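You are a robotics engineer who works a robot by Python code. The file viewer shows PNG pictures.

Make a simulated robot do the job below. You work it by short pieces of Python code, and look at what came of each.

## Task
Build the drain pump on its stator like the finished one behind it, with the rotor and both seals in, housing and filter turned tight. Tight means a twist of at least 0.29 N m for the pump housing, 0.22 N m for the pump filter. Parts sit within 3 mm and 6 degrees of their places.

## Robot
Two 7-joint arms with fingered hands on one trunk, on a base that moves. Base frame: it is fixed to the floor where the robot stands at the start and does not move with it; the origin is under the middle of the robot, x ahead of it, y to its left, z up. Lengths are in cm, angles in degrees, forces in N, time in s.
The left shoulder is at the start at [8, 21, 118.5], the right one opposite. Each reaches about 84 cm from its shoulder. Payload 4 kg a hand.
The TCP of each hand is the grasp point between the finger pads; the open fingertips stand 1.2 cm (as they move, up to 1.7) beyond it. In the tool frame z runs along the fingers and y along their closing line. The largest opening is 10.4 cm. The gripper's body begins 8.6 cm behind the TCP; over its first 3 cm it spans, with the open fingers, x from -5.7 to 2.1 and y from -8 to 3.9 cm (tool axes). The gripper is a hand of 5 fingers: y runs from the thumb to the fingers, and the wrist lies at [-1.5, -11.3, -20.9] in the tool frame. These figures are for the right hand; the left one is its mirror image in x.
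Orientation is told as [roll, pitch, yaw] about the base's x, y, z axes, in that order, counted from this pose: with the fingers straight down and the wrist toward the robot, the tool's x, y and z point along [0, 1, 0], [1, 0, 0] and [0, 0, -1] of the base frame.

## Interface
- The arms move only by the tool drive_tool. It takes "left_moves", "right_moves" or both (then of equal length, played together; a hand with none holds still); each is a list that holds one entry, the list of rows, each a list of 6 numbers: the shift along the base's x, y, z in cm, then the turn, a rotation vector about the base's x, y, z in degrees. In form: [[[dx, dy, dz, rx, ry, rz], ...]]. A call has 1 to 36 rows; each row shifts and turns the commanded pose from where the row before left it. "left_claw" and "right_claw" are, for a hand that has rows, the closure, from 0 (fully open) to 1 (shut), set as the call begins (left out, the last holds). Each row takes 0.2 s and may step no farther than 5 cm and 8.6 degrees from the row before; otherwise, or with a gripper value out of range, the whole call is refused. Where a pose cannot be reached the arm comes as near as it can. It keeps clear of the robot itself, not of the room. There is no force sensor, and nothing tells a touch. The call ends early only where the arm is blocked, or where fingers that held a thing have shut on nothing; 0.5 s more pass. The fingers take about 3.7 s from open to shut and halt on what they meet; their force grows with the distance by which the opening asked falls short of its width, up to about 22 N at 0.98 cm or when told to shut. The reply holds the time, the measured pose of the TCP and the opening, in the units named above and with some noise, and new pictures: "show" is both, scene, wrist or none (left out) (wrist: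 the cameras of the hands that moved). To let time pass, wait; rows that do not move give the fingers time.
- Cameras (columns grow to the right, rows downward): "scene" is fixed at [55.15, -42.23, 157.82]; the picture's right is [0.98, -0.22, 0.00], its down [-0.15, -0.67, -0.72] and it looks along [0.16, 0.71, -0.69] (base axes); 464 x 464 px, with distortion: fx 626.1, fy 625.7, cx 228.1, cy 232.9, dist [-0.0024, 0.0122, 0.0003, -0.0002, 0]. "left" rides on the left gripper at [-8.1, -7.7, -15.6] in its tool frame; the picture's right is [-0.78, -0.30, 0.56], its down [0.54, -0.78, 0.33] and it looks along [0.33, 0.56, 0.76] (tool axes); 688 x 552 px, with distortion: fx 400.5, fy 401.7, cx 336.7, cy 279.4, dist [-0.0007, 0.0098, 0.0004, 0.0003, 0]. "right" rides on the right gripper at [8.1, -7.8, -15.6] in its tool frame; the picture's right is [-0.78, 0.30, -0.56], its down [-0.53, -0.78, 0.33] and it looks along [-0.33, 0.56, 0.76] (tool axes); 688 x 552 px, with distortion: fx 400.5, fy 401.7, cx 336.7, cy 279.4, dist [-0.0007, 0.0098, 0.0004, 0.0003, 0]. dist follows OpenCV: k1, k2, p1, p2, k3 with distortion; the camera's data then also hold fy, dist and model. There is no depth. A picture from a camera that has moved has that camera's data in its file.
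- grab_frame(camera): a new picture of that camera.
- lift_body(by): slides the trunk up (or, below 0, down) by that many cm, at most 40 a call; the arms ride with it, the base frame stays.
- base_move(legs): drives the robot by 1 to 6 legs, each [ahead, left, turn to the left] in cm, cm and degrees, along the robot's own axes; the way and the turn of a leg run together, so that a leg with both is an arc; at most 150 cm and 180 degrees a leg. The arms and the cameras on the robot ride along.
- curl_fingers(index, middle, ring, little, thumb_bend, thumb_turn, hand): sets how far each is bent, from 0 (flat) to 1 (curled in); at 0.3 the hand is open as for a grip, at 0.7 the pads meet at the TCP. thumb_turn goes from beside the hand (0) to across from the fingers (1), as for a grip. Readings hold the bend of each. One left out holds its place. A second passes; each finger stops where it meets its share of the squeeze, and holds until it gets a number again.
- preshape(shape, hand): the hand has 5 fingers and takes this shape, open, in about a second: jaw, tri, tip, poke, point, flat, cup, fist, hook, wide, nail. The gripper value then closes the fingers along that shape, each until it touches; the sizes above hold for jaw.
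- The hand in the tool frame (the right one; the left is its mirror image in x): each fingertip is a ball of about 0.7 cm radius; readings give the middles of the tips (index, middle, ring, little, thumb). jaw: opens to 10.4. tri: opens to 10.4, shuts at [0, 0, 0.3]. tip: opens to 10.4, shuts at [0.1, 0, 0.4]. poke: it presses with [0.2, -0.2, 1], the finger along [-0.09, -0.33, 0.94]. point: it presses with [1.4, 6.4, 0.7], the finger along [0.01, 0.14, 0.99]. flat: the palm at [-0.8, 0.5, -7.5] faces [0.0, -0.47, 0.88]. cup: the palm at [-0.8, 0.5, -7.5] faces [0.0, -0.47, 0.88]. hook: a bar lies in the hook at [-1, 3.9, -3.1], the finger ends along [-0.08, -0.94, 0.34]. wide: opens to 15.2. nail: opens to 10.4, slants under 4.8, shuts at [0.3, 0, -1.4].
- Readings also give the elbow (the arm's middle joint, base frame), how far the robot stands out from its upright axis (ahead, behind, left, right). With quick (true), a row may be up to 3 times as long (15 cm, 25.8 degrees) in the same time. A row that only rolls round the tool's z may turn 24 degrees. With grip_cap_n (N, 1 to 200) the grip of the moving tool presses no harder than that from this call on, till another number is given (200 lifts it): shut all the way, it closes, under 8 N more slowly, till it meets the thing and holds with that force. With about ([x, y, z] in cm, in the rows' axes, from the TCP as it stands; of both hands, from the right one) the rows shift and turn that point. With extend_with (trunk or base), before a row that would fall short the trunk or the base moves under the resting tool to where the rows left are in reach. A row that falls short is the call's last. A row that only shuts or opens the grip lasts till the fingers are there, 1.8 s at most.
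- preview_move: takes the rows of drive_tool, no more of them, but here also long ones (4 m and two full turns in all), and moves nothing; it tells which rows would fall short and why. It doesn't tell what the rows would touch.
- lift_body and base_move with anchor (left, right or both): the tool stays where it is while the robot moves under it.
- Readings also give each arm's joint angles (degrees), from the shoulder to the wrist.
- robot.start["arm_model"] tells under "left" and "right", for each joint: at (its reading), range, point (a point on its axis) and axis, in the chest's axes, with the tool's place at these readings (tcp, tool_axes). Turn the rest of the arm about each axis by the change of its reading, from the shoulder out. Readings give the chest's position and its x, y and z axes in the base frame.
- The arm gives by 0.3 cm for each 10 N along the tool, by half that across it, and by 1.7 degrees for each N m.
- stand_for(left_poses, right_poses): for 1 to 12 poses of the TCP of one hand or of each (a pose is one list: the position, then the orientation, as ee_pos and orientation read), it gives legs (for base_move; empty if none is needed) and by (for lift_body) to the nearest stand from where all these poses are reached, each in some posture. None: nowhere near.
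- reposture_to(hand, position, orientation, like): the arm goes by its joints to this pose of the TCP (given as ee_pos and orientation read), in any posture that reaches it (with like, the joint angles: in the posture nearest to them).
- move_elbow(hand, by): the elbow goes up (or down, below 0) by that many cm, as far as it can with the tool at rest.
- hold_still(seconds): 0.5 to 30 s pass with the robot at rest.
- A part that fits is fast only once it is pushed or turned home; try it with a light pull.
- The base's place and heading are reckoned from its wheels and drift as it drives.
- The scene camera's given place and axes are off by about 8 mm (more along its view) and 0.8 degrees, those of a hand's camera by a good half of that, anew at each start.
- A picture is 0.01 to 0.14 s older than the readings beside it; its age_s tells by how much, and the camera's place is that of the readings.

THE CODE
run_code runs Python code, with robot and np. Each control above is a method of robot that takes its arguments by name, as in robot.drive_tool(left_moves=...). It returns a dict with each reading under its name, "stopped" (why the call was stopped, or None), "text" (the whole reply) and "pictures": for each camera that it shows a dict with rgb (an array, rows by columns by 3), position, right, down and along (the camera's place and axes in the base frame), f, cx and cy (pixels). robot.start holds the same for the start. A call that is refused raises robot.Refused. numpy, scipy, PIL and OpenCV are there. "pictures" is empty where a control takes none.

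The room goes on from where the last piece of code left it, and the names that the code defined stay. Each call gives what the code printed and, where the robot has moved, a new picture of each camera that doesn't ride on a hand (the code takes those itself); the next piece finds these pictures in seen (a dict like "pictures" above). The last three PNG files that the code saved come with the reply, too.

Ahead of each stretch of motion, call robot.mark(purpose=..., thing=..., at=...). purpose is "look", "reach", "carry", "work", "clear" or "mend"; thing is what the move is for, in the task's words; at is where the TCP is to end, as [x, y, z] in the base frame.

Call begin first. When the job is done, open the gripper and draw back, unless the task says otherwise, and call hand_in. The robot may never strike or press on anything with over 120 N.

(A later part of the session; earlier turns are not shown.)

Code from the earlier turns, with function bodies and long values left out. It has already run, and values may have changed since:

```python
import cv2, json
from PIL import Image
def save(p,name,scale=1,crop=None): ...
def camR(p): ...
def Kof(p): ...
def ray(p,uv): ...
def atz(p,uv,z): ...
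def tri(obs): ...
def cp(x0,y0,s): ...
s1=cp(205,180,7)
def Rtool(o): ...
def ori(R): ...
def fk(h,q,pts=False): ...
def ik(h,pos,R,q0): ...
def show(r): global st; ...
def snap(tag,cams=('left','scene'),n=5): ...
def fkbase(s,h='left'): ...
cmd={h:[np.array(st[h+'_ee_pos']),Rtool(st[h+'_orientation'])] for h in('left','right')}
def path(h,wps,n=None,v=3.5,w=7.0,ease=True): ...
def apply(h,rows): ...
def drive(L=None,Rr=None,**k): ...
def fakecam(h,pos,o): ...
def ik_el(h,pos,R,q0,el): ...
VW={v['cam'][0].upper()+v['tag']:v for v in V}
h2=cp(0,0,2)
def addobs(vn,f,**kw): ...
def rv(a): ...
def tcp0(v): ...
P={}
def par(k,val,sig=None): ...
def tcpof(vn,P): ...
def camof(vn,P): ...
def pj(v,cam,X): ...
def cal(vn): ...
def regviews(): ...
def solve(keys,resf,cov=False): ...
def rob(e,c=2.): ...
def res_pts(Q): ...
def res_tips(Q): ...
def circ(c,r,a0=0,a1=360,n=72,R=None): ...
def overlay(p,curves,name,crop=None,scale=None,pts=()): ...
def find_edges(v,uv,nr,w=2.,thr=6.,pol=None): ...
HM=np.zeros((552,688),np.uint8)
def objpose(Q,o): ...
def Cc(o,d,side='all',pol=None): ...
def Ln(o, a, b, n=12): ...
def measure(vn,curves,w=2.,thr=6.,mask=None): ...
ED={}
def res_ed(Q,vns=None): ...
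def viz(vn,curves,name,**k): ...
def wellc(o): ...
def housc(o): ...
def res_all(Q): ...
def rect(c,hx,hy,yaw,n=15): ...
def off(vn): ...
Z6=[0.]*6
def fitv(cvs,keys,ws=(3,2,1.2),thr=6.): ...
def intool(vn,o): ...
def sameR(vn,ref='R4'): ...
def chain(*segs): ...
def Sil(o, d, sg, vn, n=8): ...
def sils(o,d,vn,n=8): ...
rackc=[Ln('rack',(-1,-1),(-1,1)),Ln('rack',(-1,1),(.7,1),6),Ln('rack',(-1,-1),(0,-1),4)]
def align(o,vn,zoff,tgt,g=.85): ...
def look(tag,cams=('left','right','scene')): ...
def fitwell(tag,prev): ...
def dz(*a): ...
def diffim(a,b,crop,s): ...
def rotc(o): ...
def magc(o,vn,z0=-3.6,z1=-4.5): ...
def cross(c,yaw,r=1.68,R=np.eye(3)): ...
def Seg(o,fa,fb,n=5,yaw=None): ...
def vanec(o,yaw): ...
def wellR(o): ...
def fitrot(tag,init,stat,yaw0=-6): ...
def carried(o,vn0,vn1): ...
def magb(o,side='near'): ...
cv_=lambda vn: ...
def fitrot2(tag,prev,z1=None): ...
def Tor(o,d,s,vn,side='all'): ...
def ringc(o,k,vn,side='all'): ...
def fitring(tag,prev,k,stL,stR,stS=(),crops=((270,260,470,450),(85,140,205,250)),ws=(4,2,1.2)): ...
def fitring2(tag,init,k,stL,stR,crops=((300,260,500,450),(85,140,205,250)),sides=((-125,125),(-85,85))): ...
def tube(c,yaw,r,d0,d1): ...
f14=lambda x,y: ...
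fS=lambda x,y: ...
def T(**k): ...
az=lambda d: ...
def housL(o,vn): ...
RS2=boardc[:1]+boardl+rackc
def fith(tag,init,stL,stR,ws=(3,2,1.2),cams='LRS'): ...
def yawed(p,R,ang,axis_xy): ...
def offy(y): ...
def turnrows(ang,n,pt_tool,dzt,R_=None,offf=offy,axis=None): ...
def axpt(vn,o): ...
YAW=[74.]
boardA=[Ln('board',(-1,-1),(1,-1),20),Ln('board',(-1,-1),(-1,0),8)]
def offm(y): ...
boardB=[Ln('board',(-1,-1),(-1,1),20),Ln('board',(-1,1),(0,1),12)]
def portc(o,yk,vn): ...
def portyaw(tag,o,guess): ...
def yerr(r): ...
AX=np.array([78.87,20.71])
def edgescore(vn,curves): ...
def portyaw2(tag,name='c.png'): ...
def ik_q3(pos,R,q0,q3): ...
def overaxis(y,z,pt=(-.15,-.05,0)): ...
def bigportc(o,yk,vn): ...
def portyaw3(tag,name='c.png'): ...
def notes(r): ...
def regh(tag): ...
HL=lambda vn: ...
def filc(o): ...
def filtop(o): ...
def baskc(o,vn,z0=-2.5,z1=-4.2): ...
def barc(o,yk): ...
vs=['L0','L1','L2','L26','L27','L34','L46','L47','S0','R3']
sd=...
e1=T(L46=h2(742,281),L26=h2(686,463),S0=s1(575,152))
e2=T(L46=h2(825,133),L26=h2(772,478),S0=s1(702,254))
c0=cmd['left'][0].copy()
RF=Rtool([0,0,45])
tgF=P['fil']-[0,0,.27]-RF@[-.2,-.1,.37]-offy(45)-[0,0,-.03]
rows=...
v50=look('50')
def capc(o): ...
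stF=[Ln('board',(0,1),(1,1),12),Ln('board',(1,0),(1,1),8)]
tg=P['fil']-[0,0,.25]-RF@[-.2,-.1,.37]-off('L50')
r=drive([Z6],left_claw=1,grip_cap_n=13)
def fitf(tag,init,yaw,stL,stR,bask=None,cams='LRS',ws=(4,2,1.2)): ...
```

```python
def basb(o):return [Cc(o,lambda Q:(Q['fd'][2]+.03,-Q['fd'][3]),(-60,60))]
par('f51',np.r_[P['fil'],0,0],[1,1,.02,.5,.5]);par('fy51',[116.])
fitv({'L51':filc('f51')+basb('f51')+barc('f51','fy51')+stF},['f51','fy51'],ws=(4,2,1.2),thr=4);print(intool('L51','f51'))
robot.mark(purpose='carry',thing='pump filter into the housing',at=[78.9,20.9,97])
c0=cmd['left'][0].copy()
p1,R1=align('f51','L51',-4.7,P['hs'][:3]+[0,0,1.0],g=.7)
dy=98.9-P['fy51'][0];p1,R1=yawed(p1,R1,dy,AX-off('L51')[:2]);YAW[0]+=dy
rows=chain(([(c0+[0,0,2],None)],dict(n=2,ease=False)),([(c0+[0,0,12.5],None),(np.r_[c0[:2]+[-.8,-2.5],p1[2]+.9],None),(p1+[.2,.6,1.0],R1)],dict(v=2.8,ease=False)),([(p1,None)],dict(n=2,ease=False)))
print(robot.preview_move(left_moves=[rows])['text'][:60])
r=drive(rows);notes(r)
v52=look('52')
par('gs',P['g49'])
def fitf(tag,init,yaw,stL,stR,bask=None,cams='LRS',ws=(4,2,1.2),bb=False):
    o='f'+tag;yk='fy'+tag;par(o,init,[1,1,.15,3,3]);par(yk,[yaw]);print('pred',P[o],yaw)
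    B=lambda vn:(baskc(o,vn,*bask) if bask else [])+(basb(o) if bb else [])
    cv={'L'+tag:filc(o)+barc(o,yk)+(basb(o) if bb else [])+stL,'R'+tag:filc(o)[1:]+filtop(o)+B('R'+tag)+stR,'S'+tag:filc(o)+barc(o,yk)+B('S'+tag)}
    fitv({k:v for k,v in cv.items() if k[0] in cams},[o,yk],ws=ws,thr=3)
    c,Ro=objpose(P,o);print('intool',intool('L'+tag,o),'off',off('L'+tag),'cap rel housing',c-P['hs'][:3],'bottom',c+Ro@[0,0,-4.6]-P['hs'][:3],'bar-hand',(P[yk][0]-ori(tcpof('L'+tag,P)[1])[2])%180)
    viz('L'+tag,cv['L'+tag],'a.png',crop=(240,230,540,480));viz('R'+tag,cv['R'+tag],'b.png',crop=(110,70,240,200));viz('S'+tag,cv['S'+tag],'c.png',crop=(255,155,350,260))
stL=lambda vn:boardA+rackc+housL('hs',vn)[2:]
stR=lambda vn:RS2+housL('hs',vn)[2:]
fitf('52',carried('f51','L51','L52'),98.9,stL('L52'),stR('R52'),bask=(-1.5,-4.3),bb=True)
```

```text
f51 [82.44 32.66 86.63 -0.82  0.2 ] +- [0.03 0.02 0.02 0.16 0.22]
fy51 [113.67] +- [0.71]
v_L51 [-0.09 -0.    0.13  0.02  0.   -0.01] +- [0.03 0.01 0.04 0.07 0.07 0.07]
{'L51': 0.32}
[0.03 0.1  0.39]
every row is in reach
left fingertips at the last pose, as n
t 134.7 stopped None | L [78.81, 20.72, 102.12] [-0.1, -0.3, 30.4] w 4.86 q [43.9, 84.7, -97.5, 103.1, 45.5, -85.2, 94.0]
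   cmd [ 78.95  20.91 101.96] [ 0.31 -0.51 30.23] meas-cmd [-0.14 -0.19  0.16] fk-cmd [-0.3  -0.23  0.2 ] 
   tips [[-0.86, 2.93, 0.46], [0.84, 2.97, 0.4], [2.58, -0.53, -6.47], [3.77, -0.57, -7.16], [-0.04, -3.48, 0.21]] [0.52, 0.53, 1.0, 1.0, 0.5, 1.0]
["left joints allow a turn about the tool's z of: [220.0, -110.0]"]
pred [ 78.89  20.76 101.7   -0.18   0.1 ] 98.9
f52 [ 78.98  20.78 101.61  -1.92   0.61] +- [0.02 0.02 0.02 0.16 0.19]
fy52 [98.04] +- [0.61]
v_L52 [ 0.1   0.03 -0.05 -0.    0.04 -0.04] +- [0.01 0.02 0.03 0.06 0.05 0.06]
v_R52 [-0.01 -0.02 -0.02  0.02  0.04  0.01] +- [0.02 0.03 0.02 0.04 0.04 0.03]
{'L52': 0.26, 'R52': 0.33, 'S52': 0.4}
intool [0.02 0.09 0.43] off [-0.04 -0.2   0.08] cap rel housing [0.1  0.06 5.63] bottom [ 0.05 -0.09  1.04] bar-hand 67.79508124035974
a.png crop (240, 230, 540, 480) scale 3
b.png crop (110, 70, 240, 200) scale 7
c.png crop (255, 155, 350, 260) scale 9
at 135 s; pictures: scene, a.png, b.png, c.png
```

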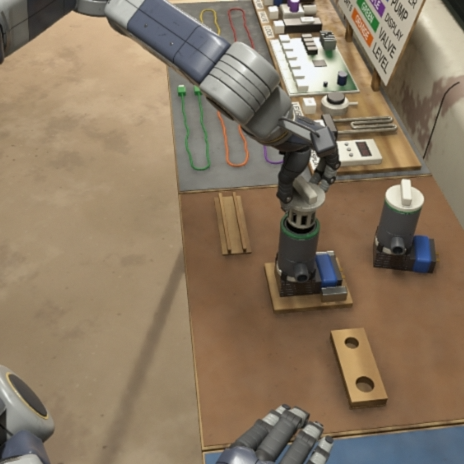

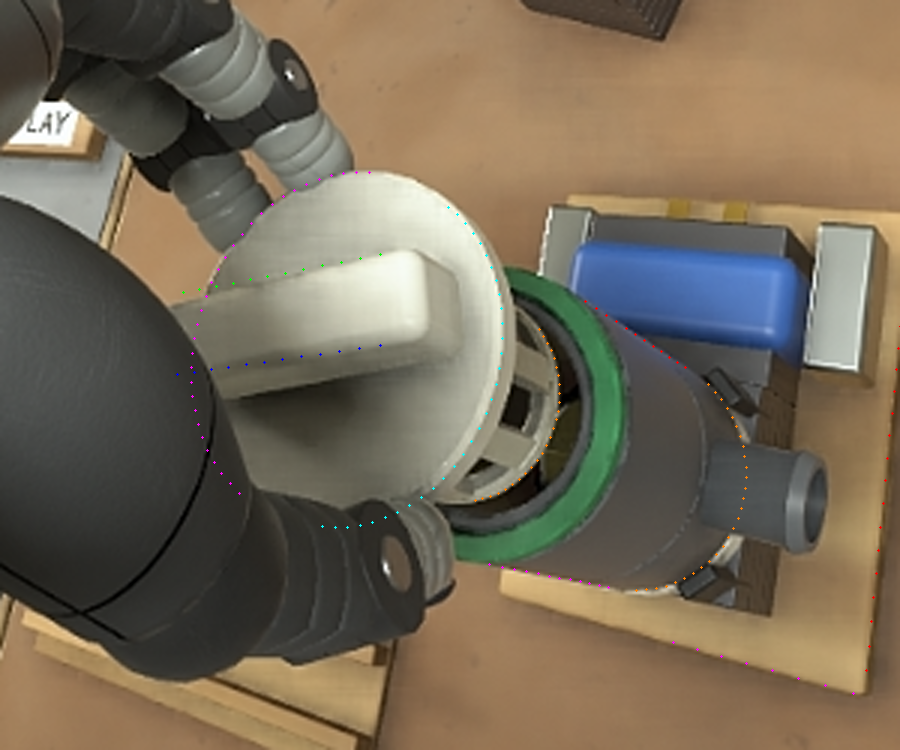

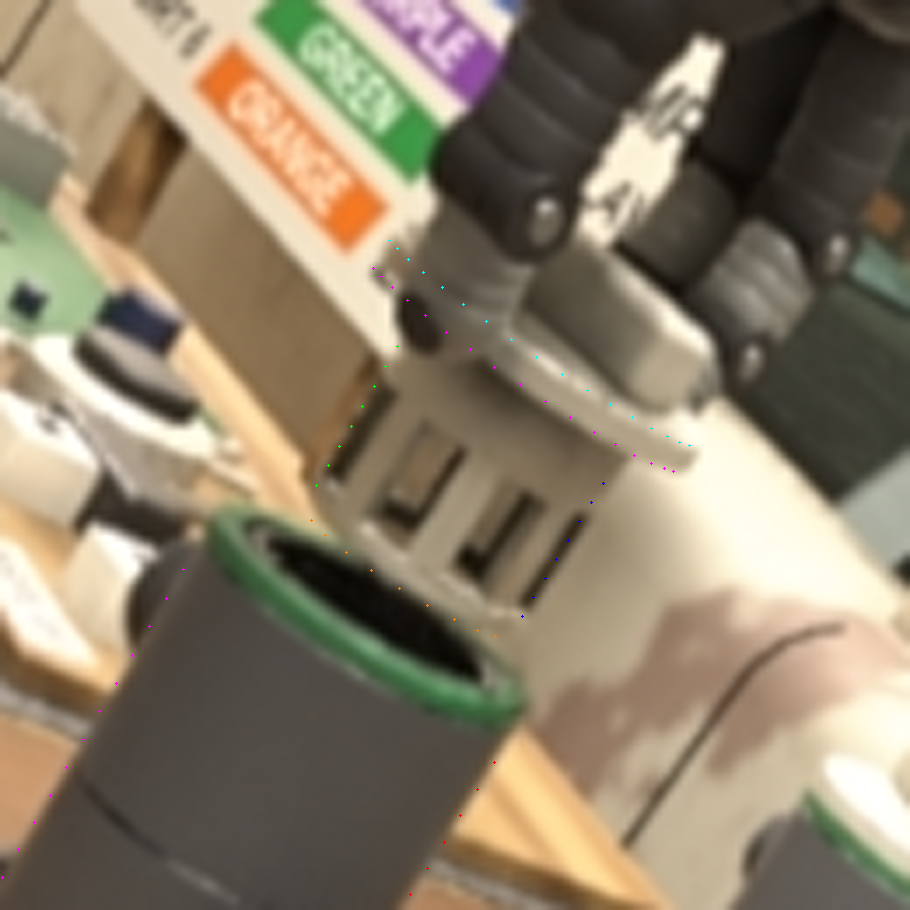

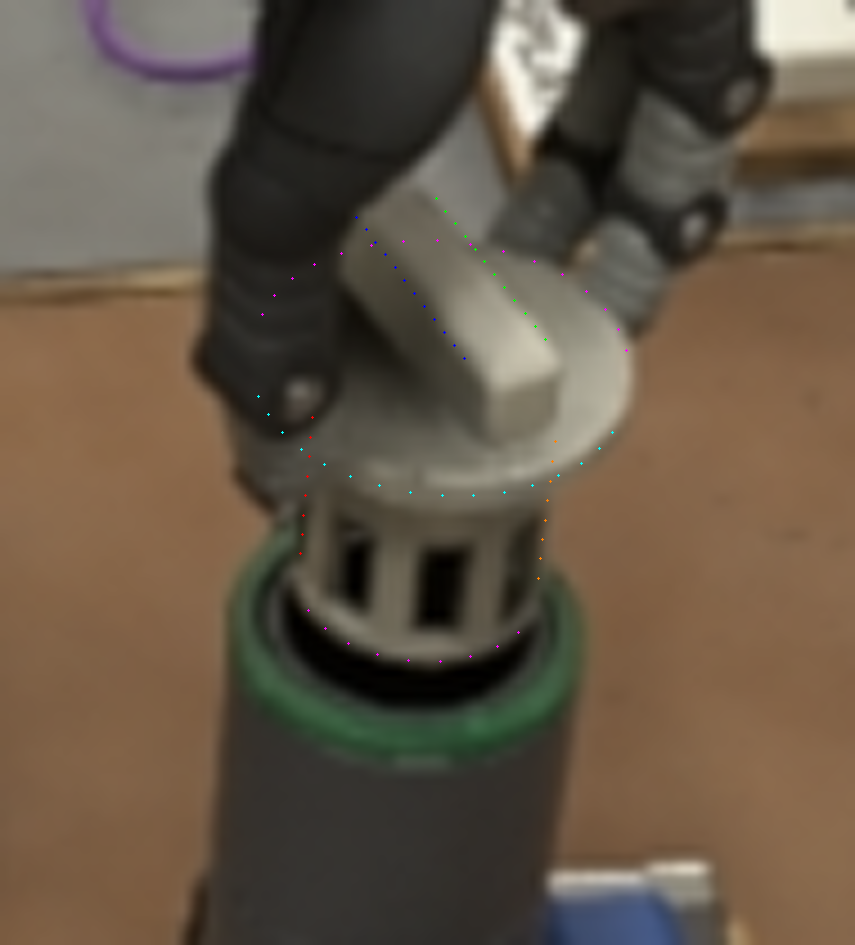

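```python
HM2=HM.copy();cv2.fillPoly(HM2,[np.array([(290,320),(315,350),(328,392),(385,392),(396,430),(340,470),(250,400)])],1)
def capL(o): return [Cc(o,lambda Q:(Q['fd'][0],0),(-25,140)),Cc(o,lambda Q:(Q['fd'][0],-Q['fd'][1]),(-25,60))]
def fitf(tag,init,yaw,stL,stR,bask=None,cams='LRS',ws=(2,1.5,1.2),bb=False,extra=()):
    o='f'+tag;yk='fy'+tag;par(o,init,[1,1,.3,3,3]);par(yk,[yaw]);print('pred',P[o],yaw);VW['L'+tag]['mask']=HM2
    B=lambda vn:(baskc(o,vn,*bask) if bask else [])+(basb(o) if bb else [])
    cv={'L'+tag:capL(o)+barc(o,yk)+(basb(o) if bb else [])+stL,'R'+tag:filc(o)[1:]+filtop(o)+B('R'+tag)+stR,'S'+tag:capc(o)+barc(o,yk)+B('S'+tag)}
    fitv({k:v for k,v in cv.items() if k[0] in cams},[o,yk]+list(extra),ws=ws,thr=3)
    c,Ro=objpose(P,o);print('intool',intool('L'+tag,o),'off',off('L'+tag),'cap rel housing',c-P['hs'][:3],'bottom',c+Ro@[0,0,-4.6]-P['hs'][:3],'bar-hand',(P[yk][0]-ori(tcpof('L'+tag,P)[1])[2])%180)
    viz('L'+tag,cv['L'+tag],'a.png',crop=(280,270,470,440));viz('R'+tag,cv['R'+tag],'b.png',crop=(110,70,240,200));viz('S'+tag,cv['S'+tag],'c.png',crop=(255,155,350,260))
fitf('52',[78.92,20.6,101.6,0,0],99,stL('L52')+ringc('gs','grd','L52',(-50,70)),stR('R52'),bask=(-2.2,-4.3),bb=True)
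```

```text
pred [ 78.92  20.6  101.6    0.     0.  ] 99
f52 [ 78.93  20.5  101.74   1.15  -0.  ] +- [0.01 0.01 0.02 0.13 0.16]
fy52 [101.46] +- [0.41]
v_L52 [ 0.12  0.02 -0.07  0.05  0.09 -0.04] +- [0.01 0.02 0.03 0.05 0.05 0.06]
v_R52 [ 0.01 -0.02 -0.04  0.    0.05  0.  ] +- [0.02 0.03 0.02 0.04 0.04 0.03]
{'L52': 0.25, 'R52': 0.29, 'S52': 0.28}
intool [-0.17 -0.1   0.29] off [-0.03 -0.21  0.06] cap rel housing [ 0.05 -0.22  5.76] bottom [ 0.05 -0.13  1.16] bar-hand 71.20830715598902
a.png crop (280, 270, 470, 440) scale 5
b.png crop (110, 70, 240, 200) scale 7
c.png crop (255, 155, 350, 260) scale 9
at 135 s; pictures: a.png, b.png, c.png
```

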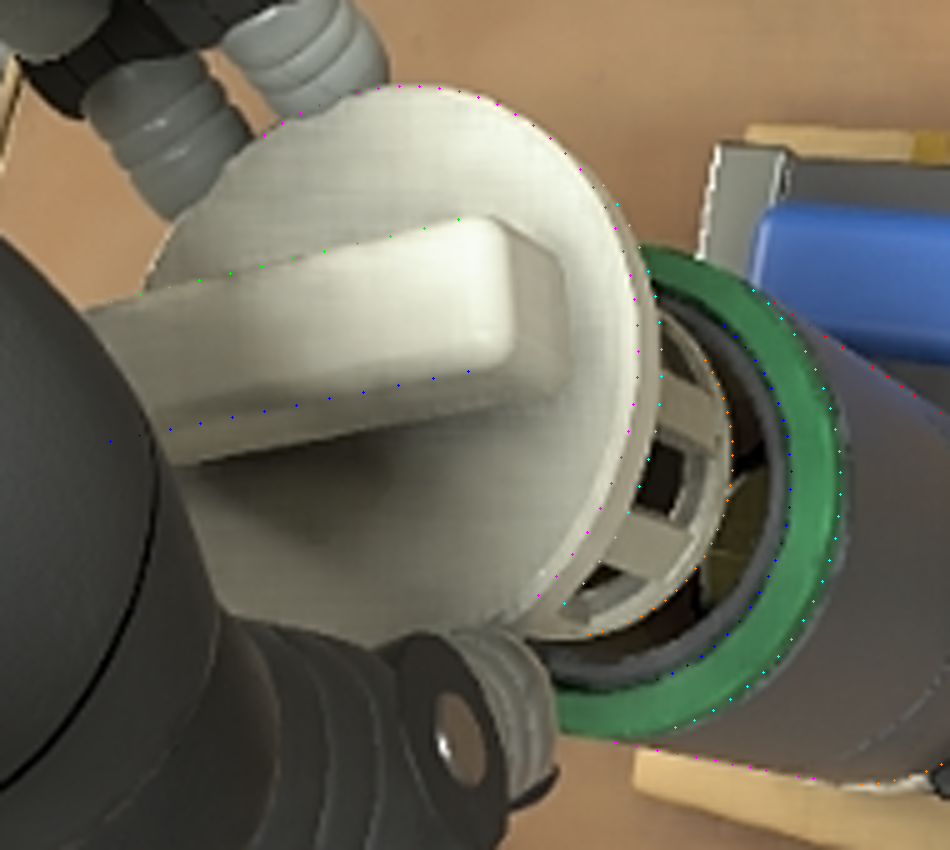

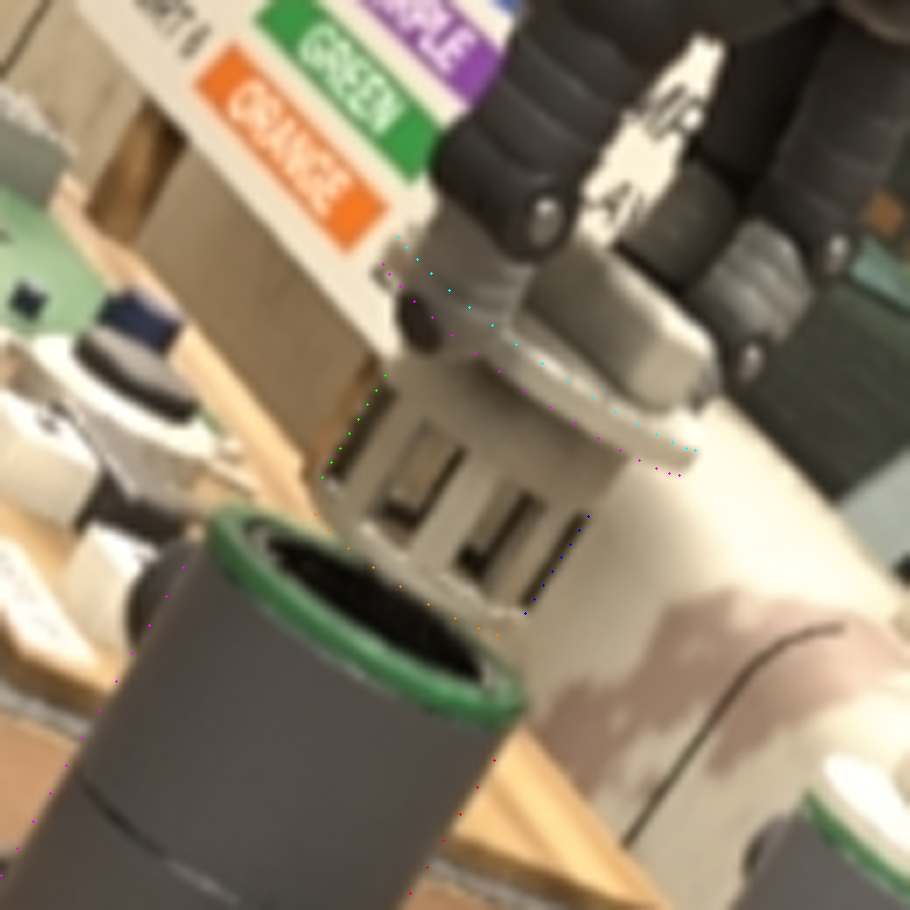

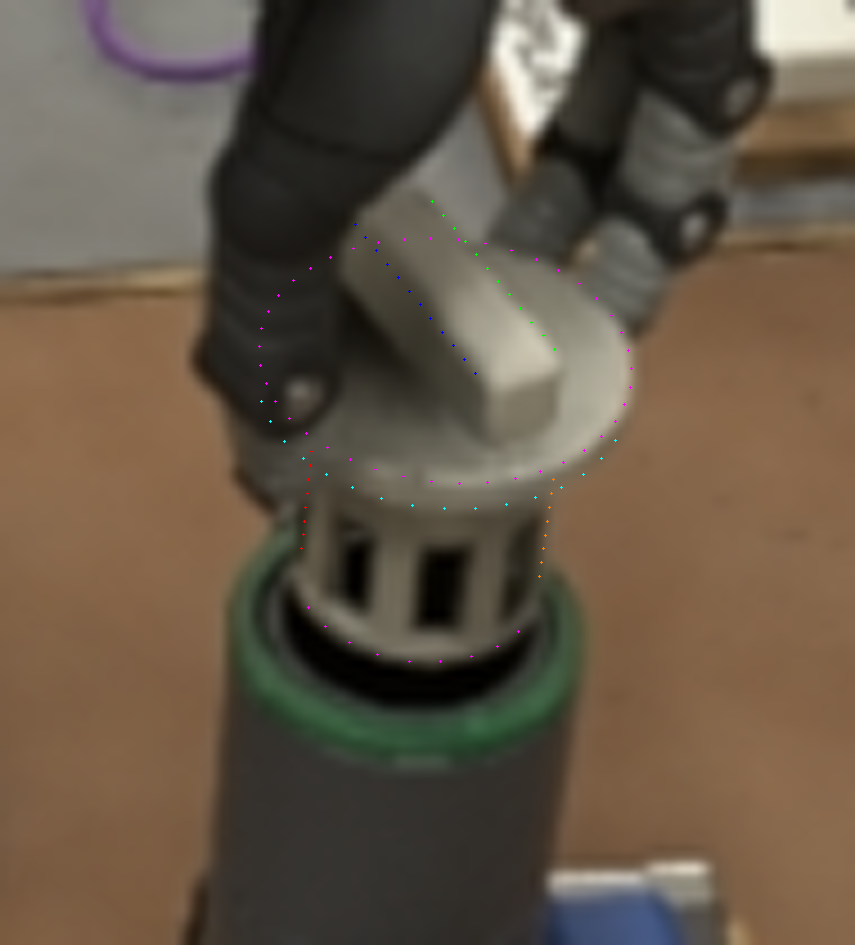

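```python
p1,R1=align('f52','L52',-4.65,P['hs'][:3]+[0,0,.5],g=.9)
dy=98.9-P['fy52'][0];p1,R1=yawed(p1,R1,dy,AX-off('L52')[:2]);YAW[0]+=dy
r=drive(chain(([(p1,R1)],dict(n=2,ease=False)),([(p1-[0,0,1.2],None)],dict(n=3,ease=False))));notes(r)
v53=look('53')
fitf('53',carried('f52','L52','L53'),99,stL('L53')+ringc('gs','grd','L53',(-50,70)),stR('R53'),bask=(-2.,-3.3),ws=(3,2,1.2))
```

```text
t 136.1 stopped None | L [78.86, 21.04, 100.11] [-0.8, 0.2, 27.6] w 4.88 q [45.9, 82.4, -99.6, 103.0, 43.0, -81.0, 91.9]
   cmd [ 78.91  21.13 100.15] [-0.58  0.01 27.68] meas-cmd [-0.05 -0.09 -0.04] fk-cmd [-0.28 -0.18  0.13] 
   tips [[-0.86, 2.93, 0.46], [0.99, 2.88, 0.41], [2.58, -0.53, -6.47], [3.77, -0.57, -7.16], [-0.1, -3.52, 0.26]] [0.52, 0.53, 1.0, 1.0, 0.51, 1.0]
["left joints allow a turn about the tool's z of: [220.0, -110.0]"]
pred [78.78 20.79 99.84  0.23  0.05] 99
f53 [78.92 20.75 99.82  0.02 -0.43] +- [0.01 0.01 0.02 0.35 0.26]
fy53 [100.15] +- [0.41]
v_L53 [ 0.12 -0.04  0.02  0.03  0.05 -0.04] +- [0.01 0.01 0.03 0.05 0.05 0.05]
v_R53 [ 0.01 -0.01 -0.04  0.    0.04  0.  ] +- [0.02 0.03 0.02 0.04 0.04 0.03]
{'L53': 0.25, 'R53': 0.27, 'S53': 0.31}
intool [-0.18 -0.07  0.33] off [-0.01 -0.18 -0.01] cap rel housing [0.04 0.03 3.84] bottom [ 0.08  0.03 -0.76] bar-hand 72.54949516737872
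a.png crop (280, 270, 470, 440) scale 5
b.png crop (110, 70, 240, 200) scale 7
c.png crop (255, 155, 350, 260) scale 9
at 136 s; pictures: scene, a.png, b.png, c.png
```

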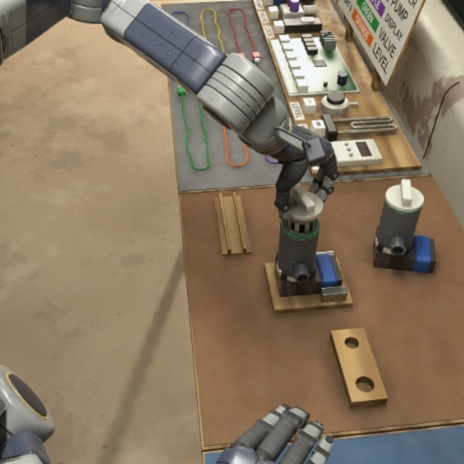

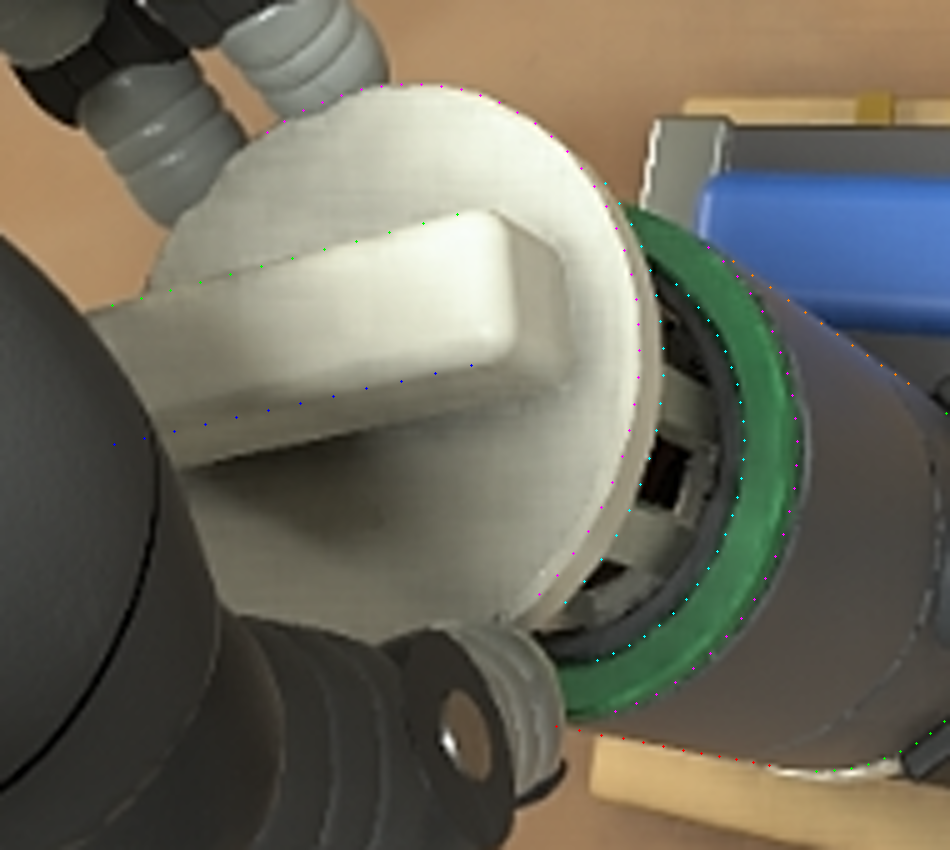

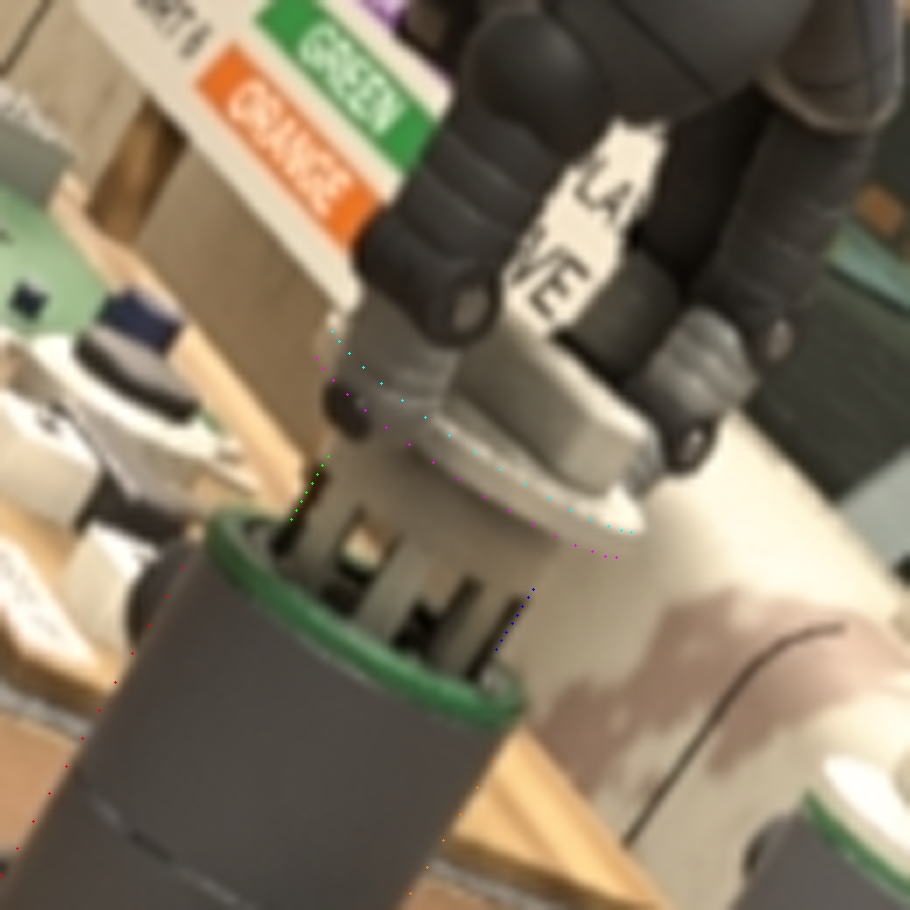

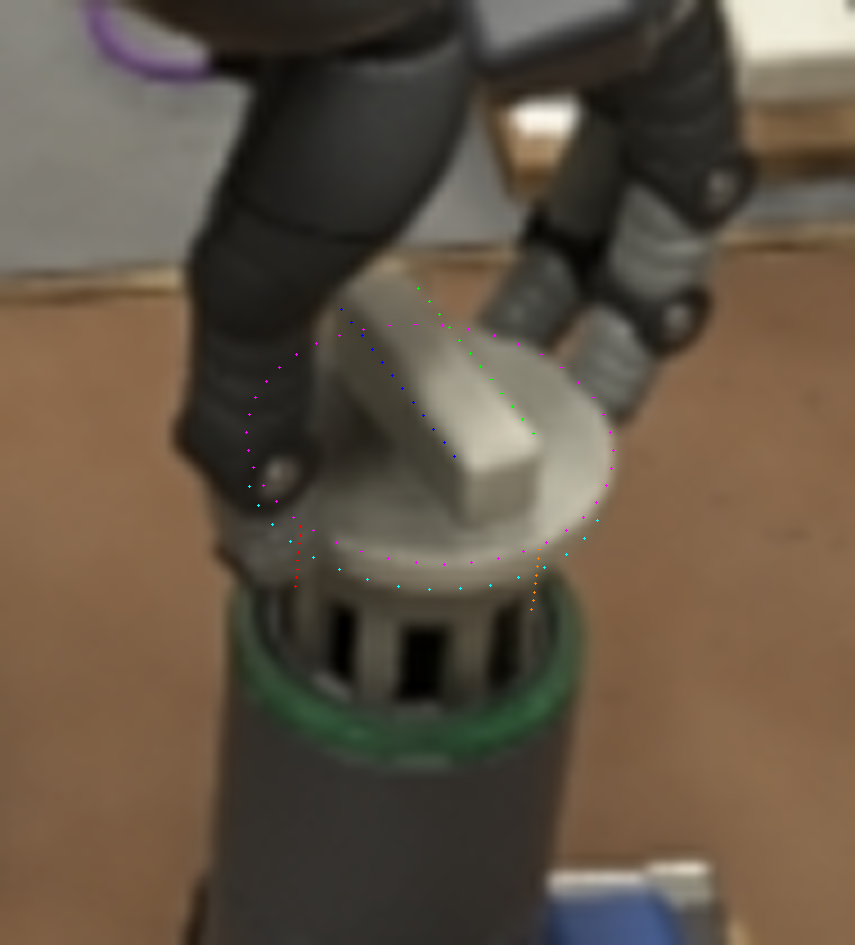

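```python
rows=dz(-.6,-.9,-.8,-.55,-.3);rows[0][:2]=[-.04,-.03];rows[0][4]=.3
r=drive(rows);notes(r)
v54=look('54')
fitf('54',carried('f53','L53','L54'),100,stL('L54'),stR('R54'),ws=(3,2,1.2))
```

```text
t 137.4 stopped None | L [78.92, 20.89, 97.67] [-0.8, 0.2, 27.6] w 4.93 q [45.4, 80.2, -102.8, 101.0, 40.2, -78.3, 93.3]
   cmd [78.87 21.1  97.  ] [-0.45  0.28 27.68] meas-cmd [ 0.05 -0.21  0.67] fk-cmd [-0.18 -0.25  0.9 ] 
   tips [[-0.86, 2.93, 0.46], [0.91, 3.02, 0.4], [2.58, -0.53, -6.47], [3.77, -0.57, -7.16], [-0.05, -3.57, 0.34]] [0.52, 0.53, 1.0, 1.0, 0.51, 1.0]
["left joints allow a turn about the tool's z of: [50.0, -110.0]"]
pred [78.88 20.67 97.25 -0.01 -0.49] 100
f54 [78.9  20.74 97.49  1.01  0.93] +- [0.02 0.02 0.03 0.44 0.32]
fy54 [99.97] +- [0.44]
v_L54 [ 0.07  0.03  0.02 -0.01  0.02 -0.05] +- [0.01 0.02 0.04 0.06 0.06 0.05]
v_R54 [-0.   -0.02 -0.03  0.02  0.05  0.01] +- [0.03 0.03 0.02 0.04 0.04 0.03]
{'L54': 0.25, 'R54': 0.28, 'S54': 0.28}
intool [-0.13 -0.11  0.11] off [ 0.06 -0.2   0.59] cap rel housing [0.02 0.02 1.51] bottom [-0.06  0.1  -3.09] bar-hand 72.42146719043026
a.png crop (280, 270, 470, 440) scale 5
b.png crop (110, 70, 240, 200) scale 7
c.png crop (255, 155, 350, 260) scale 9
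at 137 s; pictures: scene, a.png, b.png, c.png
```

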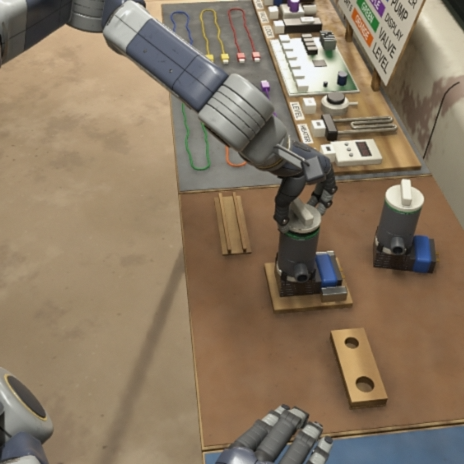

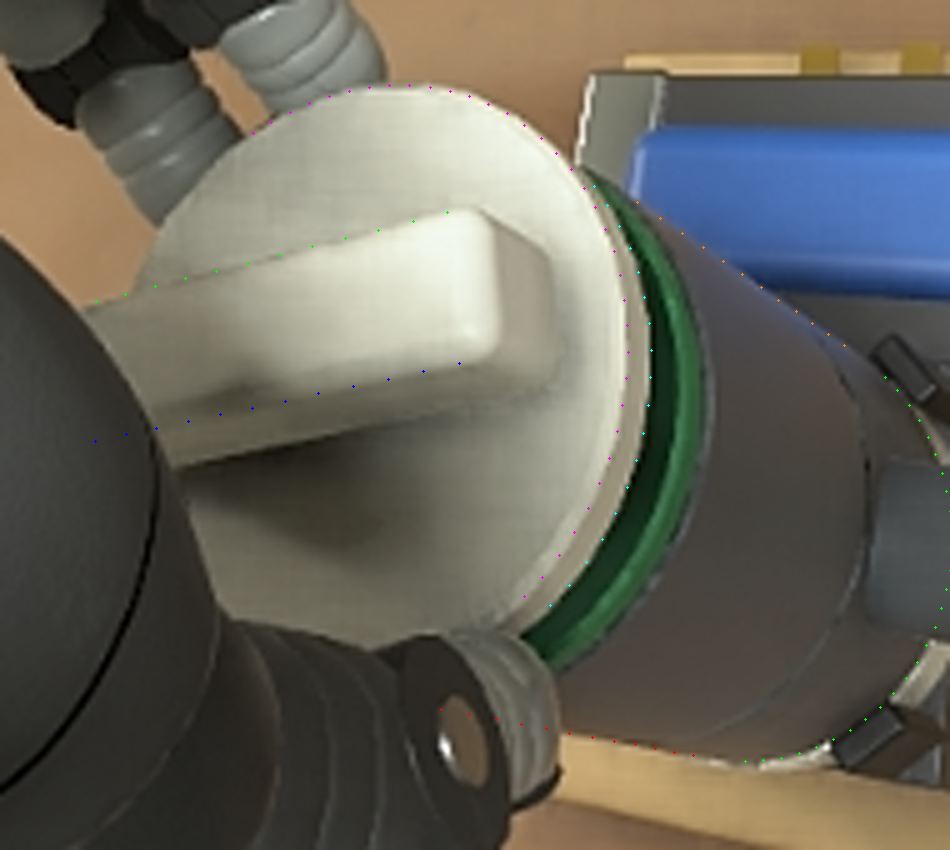

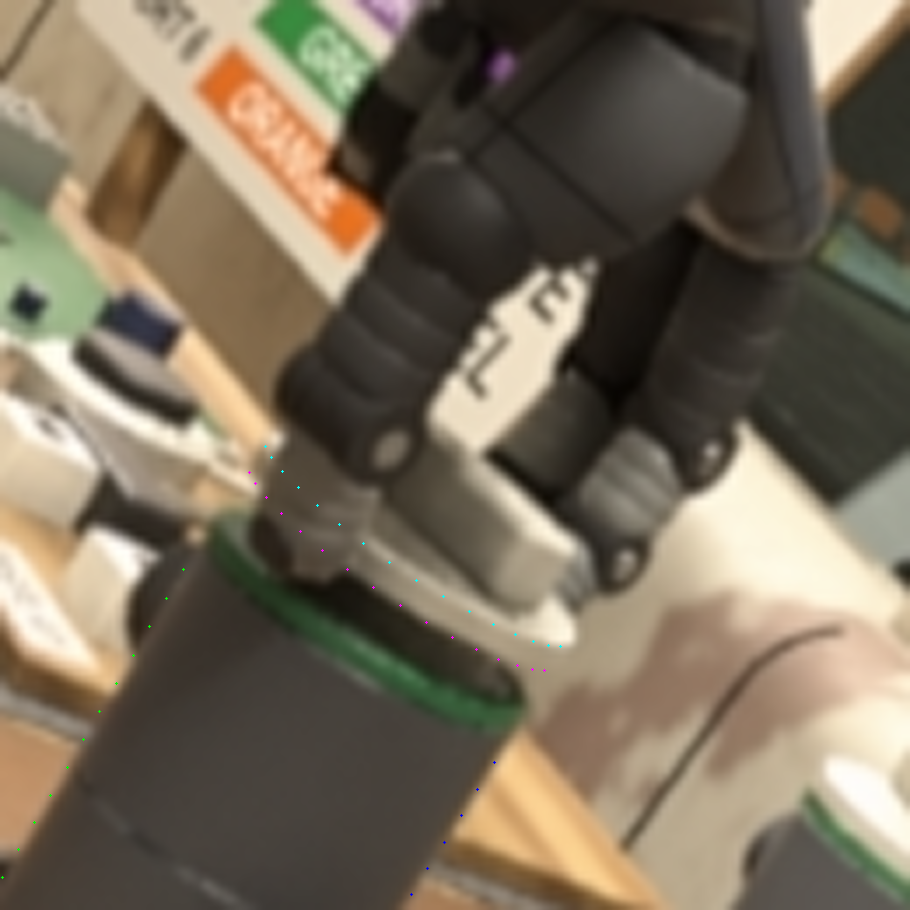

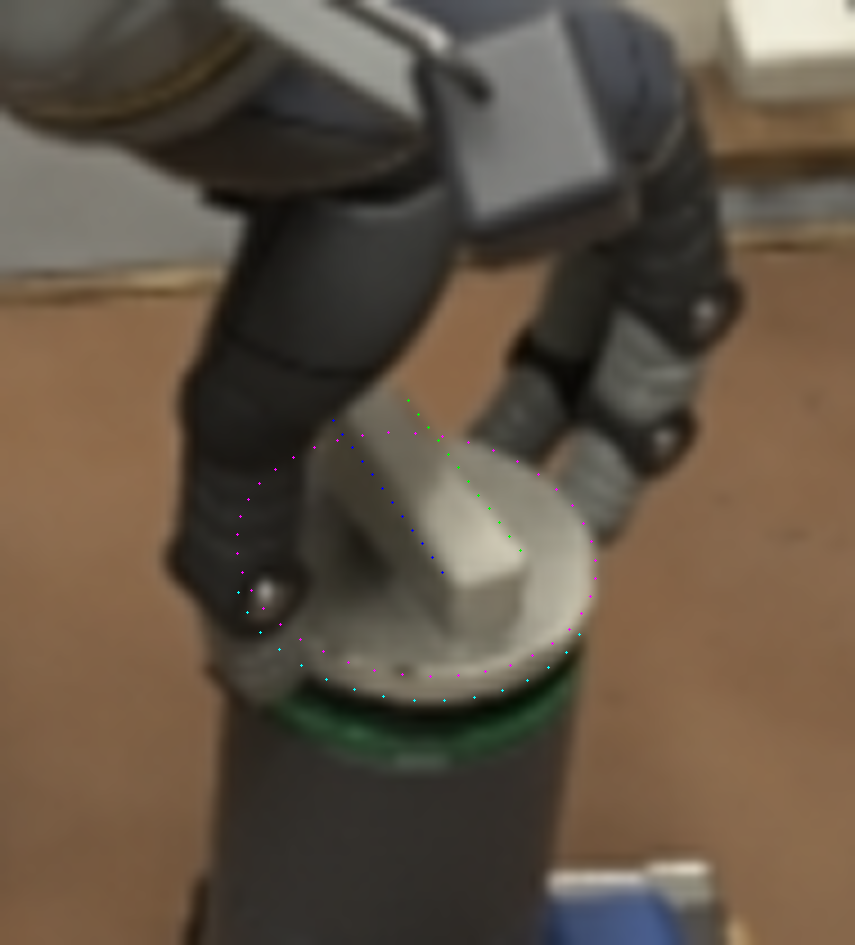

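```python
robot.mark(purpose='work',thing='pump filter: turn it tight',at=[78.9,20.8,96.8])
PT=np.array([-.16,-.09,0]);YAW[0]=27.7
rows=dz(.45)+turnrows(-104,13,PT,-.15,offf=offm)
r=drive(rows);notes(r);YAW[0]-=104;print(yerr(r))
v55=look('55')
stL2=lambda vn:boardB+housL('hs',vn)[2:]
fitf('55',carried('f53','L53','L55')+[0,0,.06,0,0],100-104,stL2('L55'),stR('R55'),ws=(4,3,2,1.2))
# the finished pump's cap height, measured the same way
par('fh',[96.72,23.68,94.93]);par('ff',[96.72,23.68,95.45]);vs=['L26','L27','L14','L2','L0','S0','R3','L6'];keep={vn:ED[vn] for vn in vs}
for w in(3,2,1.2):
    for vn in vs:ED[vn]=measure(vn,filc('ff')+sils('ff',lambda Q:(Q['hd'][2],-1.7,-4),vn,8),w,4)
    solve(['ff'],lambda Q:res_ed(Q,vs))
ED.update(keep);print('finished cap top',P['ff'],'-> ours',P['ff'][2]-81.96+P['board'][2]-P['hs'][2])
```

```text
t 140.7 stopped None | L [79.07, 20.43, 97.77] [-0.4, 0.2, -76.1] w 4.87 q [51.6, 79.1, -96.1, 73.5, 114.3, -61.5, -63.7]
   cmd [79.14 20.59 97.3 ] [ -0.45   0.28 -76.32] meas-cmd [-0.07 -0.16  0.47] fk-cmd [-0.29 -0.17  0.59] 
   tips [[-0.86, 3.02, 0.38], [0.76, 2.95, 0.36], [2.58, -0.53, -6.47], [3.77, -0.57, -7.16], [-0.06, -3.49, 0.27]] [0.52, 0.53, 1.0, 1.0, 0.5, 0.99]
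["left joints allow a turn about the tool's z of: [110.0, -40.0]"]
0.22096223000284
pred [78.84 20.45 97.4  -0.41 -0.24] -4
f55 [78.86 20.71 97.44  0.38 -1.12] +- [0.02 0.02 0.02 0.33 0.44]
fy55 [-2.07] +- [0.48]
v_L55 [ 0.08  0.15 -0.13 -0.03 -0.02 -0.01] +- [0.02 0.02 0.05 0.06 0.06 0.07]
v_R55 [ 0.   -0.02 -0.03  0.02  0.05  0.  ] +- [0.03 0.03 0.02 0.04 0.04 0.03]
{'L55': 0.23, 'R55': 0.26, 'S55': 0.29}
intool [-0.22 -0.2   0.09] off [-0.02 -0.02  0.23] cap rel housing [-0.02 -0.01  1.46] bottom [ 0.06  0.02 -3.14] bar-hand 74.05115841938184
a.png crop (280, 270, 470, 440) scale 5
b.png crop (110, 70, 240, 200) scale 7
c.png crop (255, 155, 350, 260) scale 9
finished cap top [96.79 23.79 95.39] -> ours 0.43139099230408817
at 141 s; pictures: scene, a.png, b.png, c.png
```

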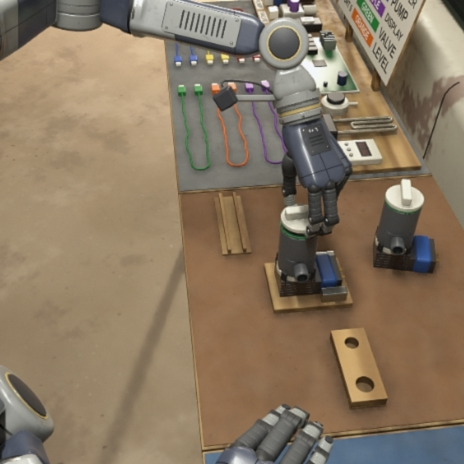

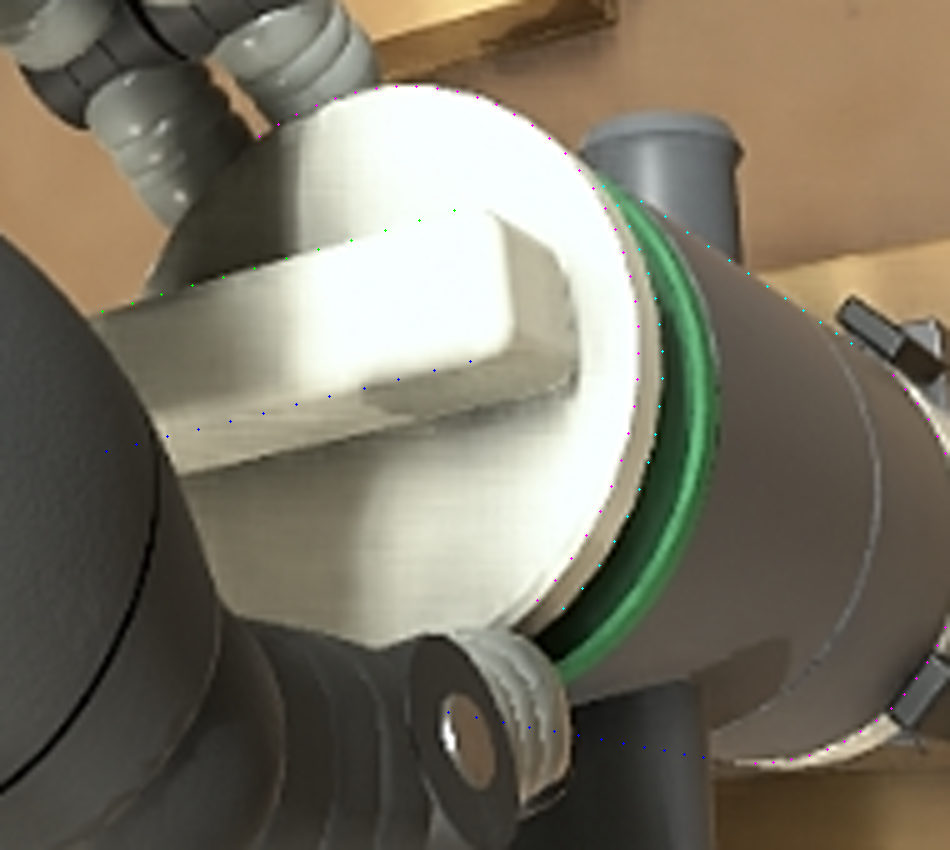

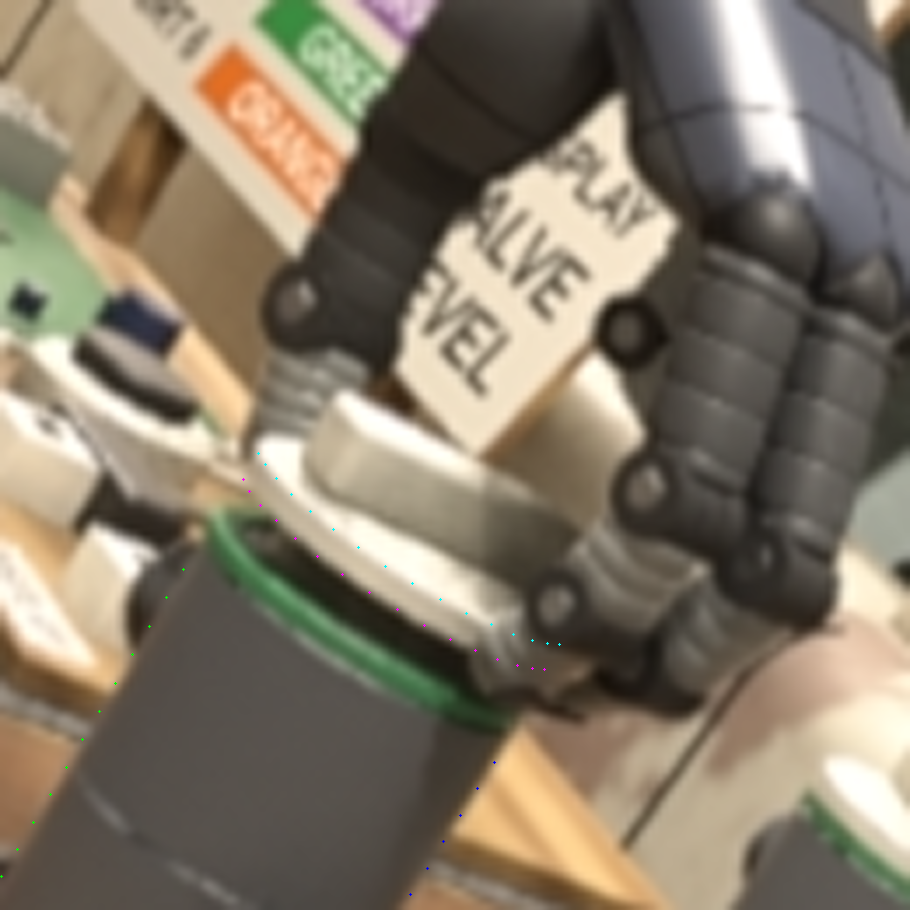

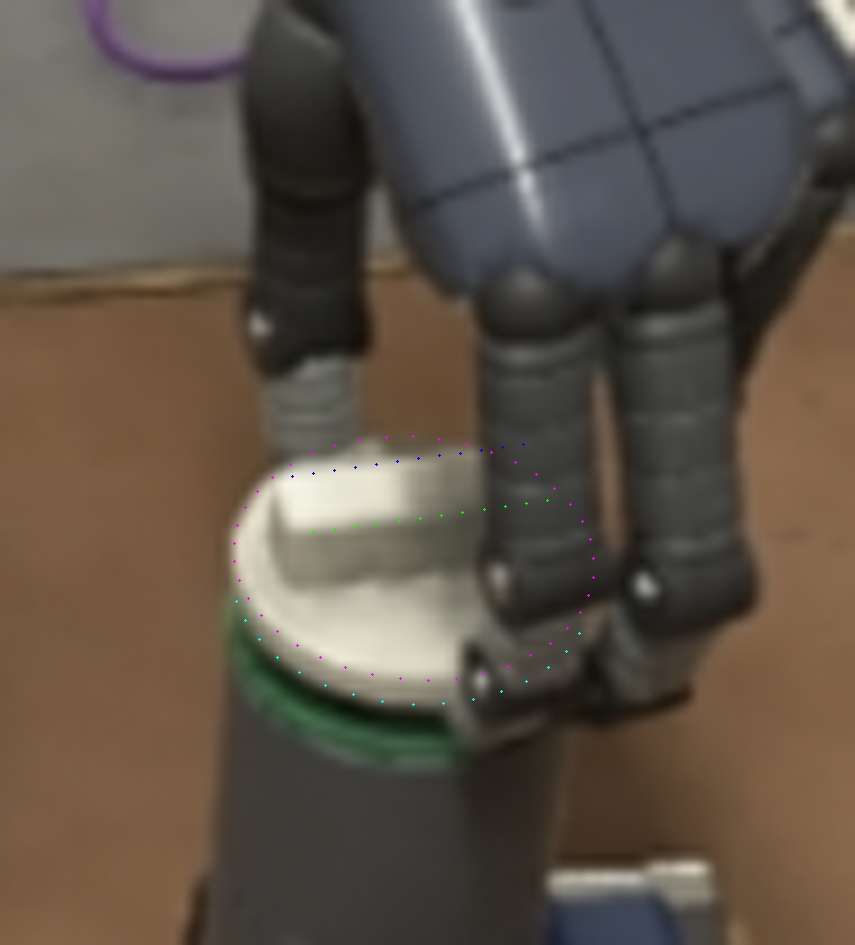

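```python
def upright(p,c,half,px=900,gam=.7):
    """view of the vertical plane through c that faces the camera, upright"""
    d=c-p['position'];d[2]=0;d/=np.linalg.norm(d);u=np.array([d[1],-d[0],0]);s=np.linspace(-half,half,px)
    X=c+s[None,:,None]*u+(-s[:,None,None])*np.array([0,0,1.]);uv=pj(p,(p['position'],camR(p)),X.reshape(-1,3)).reshape(px,px,2).astype(np.float32)
    im=cv2.remap(p['rgb'],uv[...,0],uv[...,1],cv2.INTER_CUBIC);im=(255*(im/255.)**gam).astype(np.uint8)
    for k in np.arange(-int(half),int(half)+.1,.5):
        y=int((half-k)/(2*half)*px);cv2.line(im,(0,y),(14 if k%1 else 30,y),(255,0,0),1);cv2.line(im,(y,px-1),(y,px-(14 if k%1 else 30)),(255,0,0),1)
    return im
Image.fromarray(np.hstack([upright(cal('R52'),P['f52'][:3]-[0,0,2],4),upright(cal('R53'),P['f53'][:3]-[0,0,2],4)])).save('a.png')
Image.fromarray(np.hstack([upright(cal('R54'),P['hs'][:3].copy(),4),upright(cal('R55'),P['hs'][:3].copy(),4)])).save('b.png')
c=P['fil'];overlay(cal('L47'),[circ(c-[0,0,1.5],2.0,150,290,30),circ(c-[0,0,2.0],2.0,150,290,30),circ(c-[0,0,2.5],1.9,150,290,30)],'c.png',crop=(350,70,460,175),scale=9);
```

```text
c.png crop (350, 70, 460, 175) scale 9
at 141 s; pictures: a.png, b.png, c.png
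```

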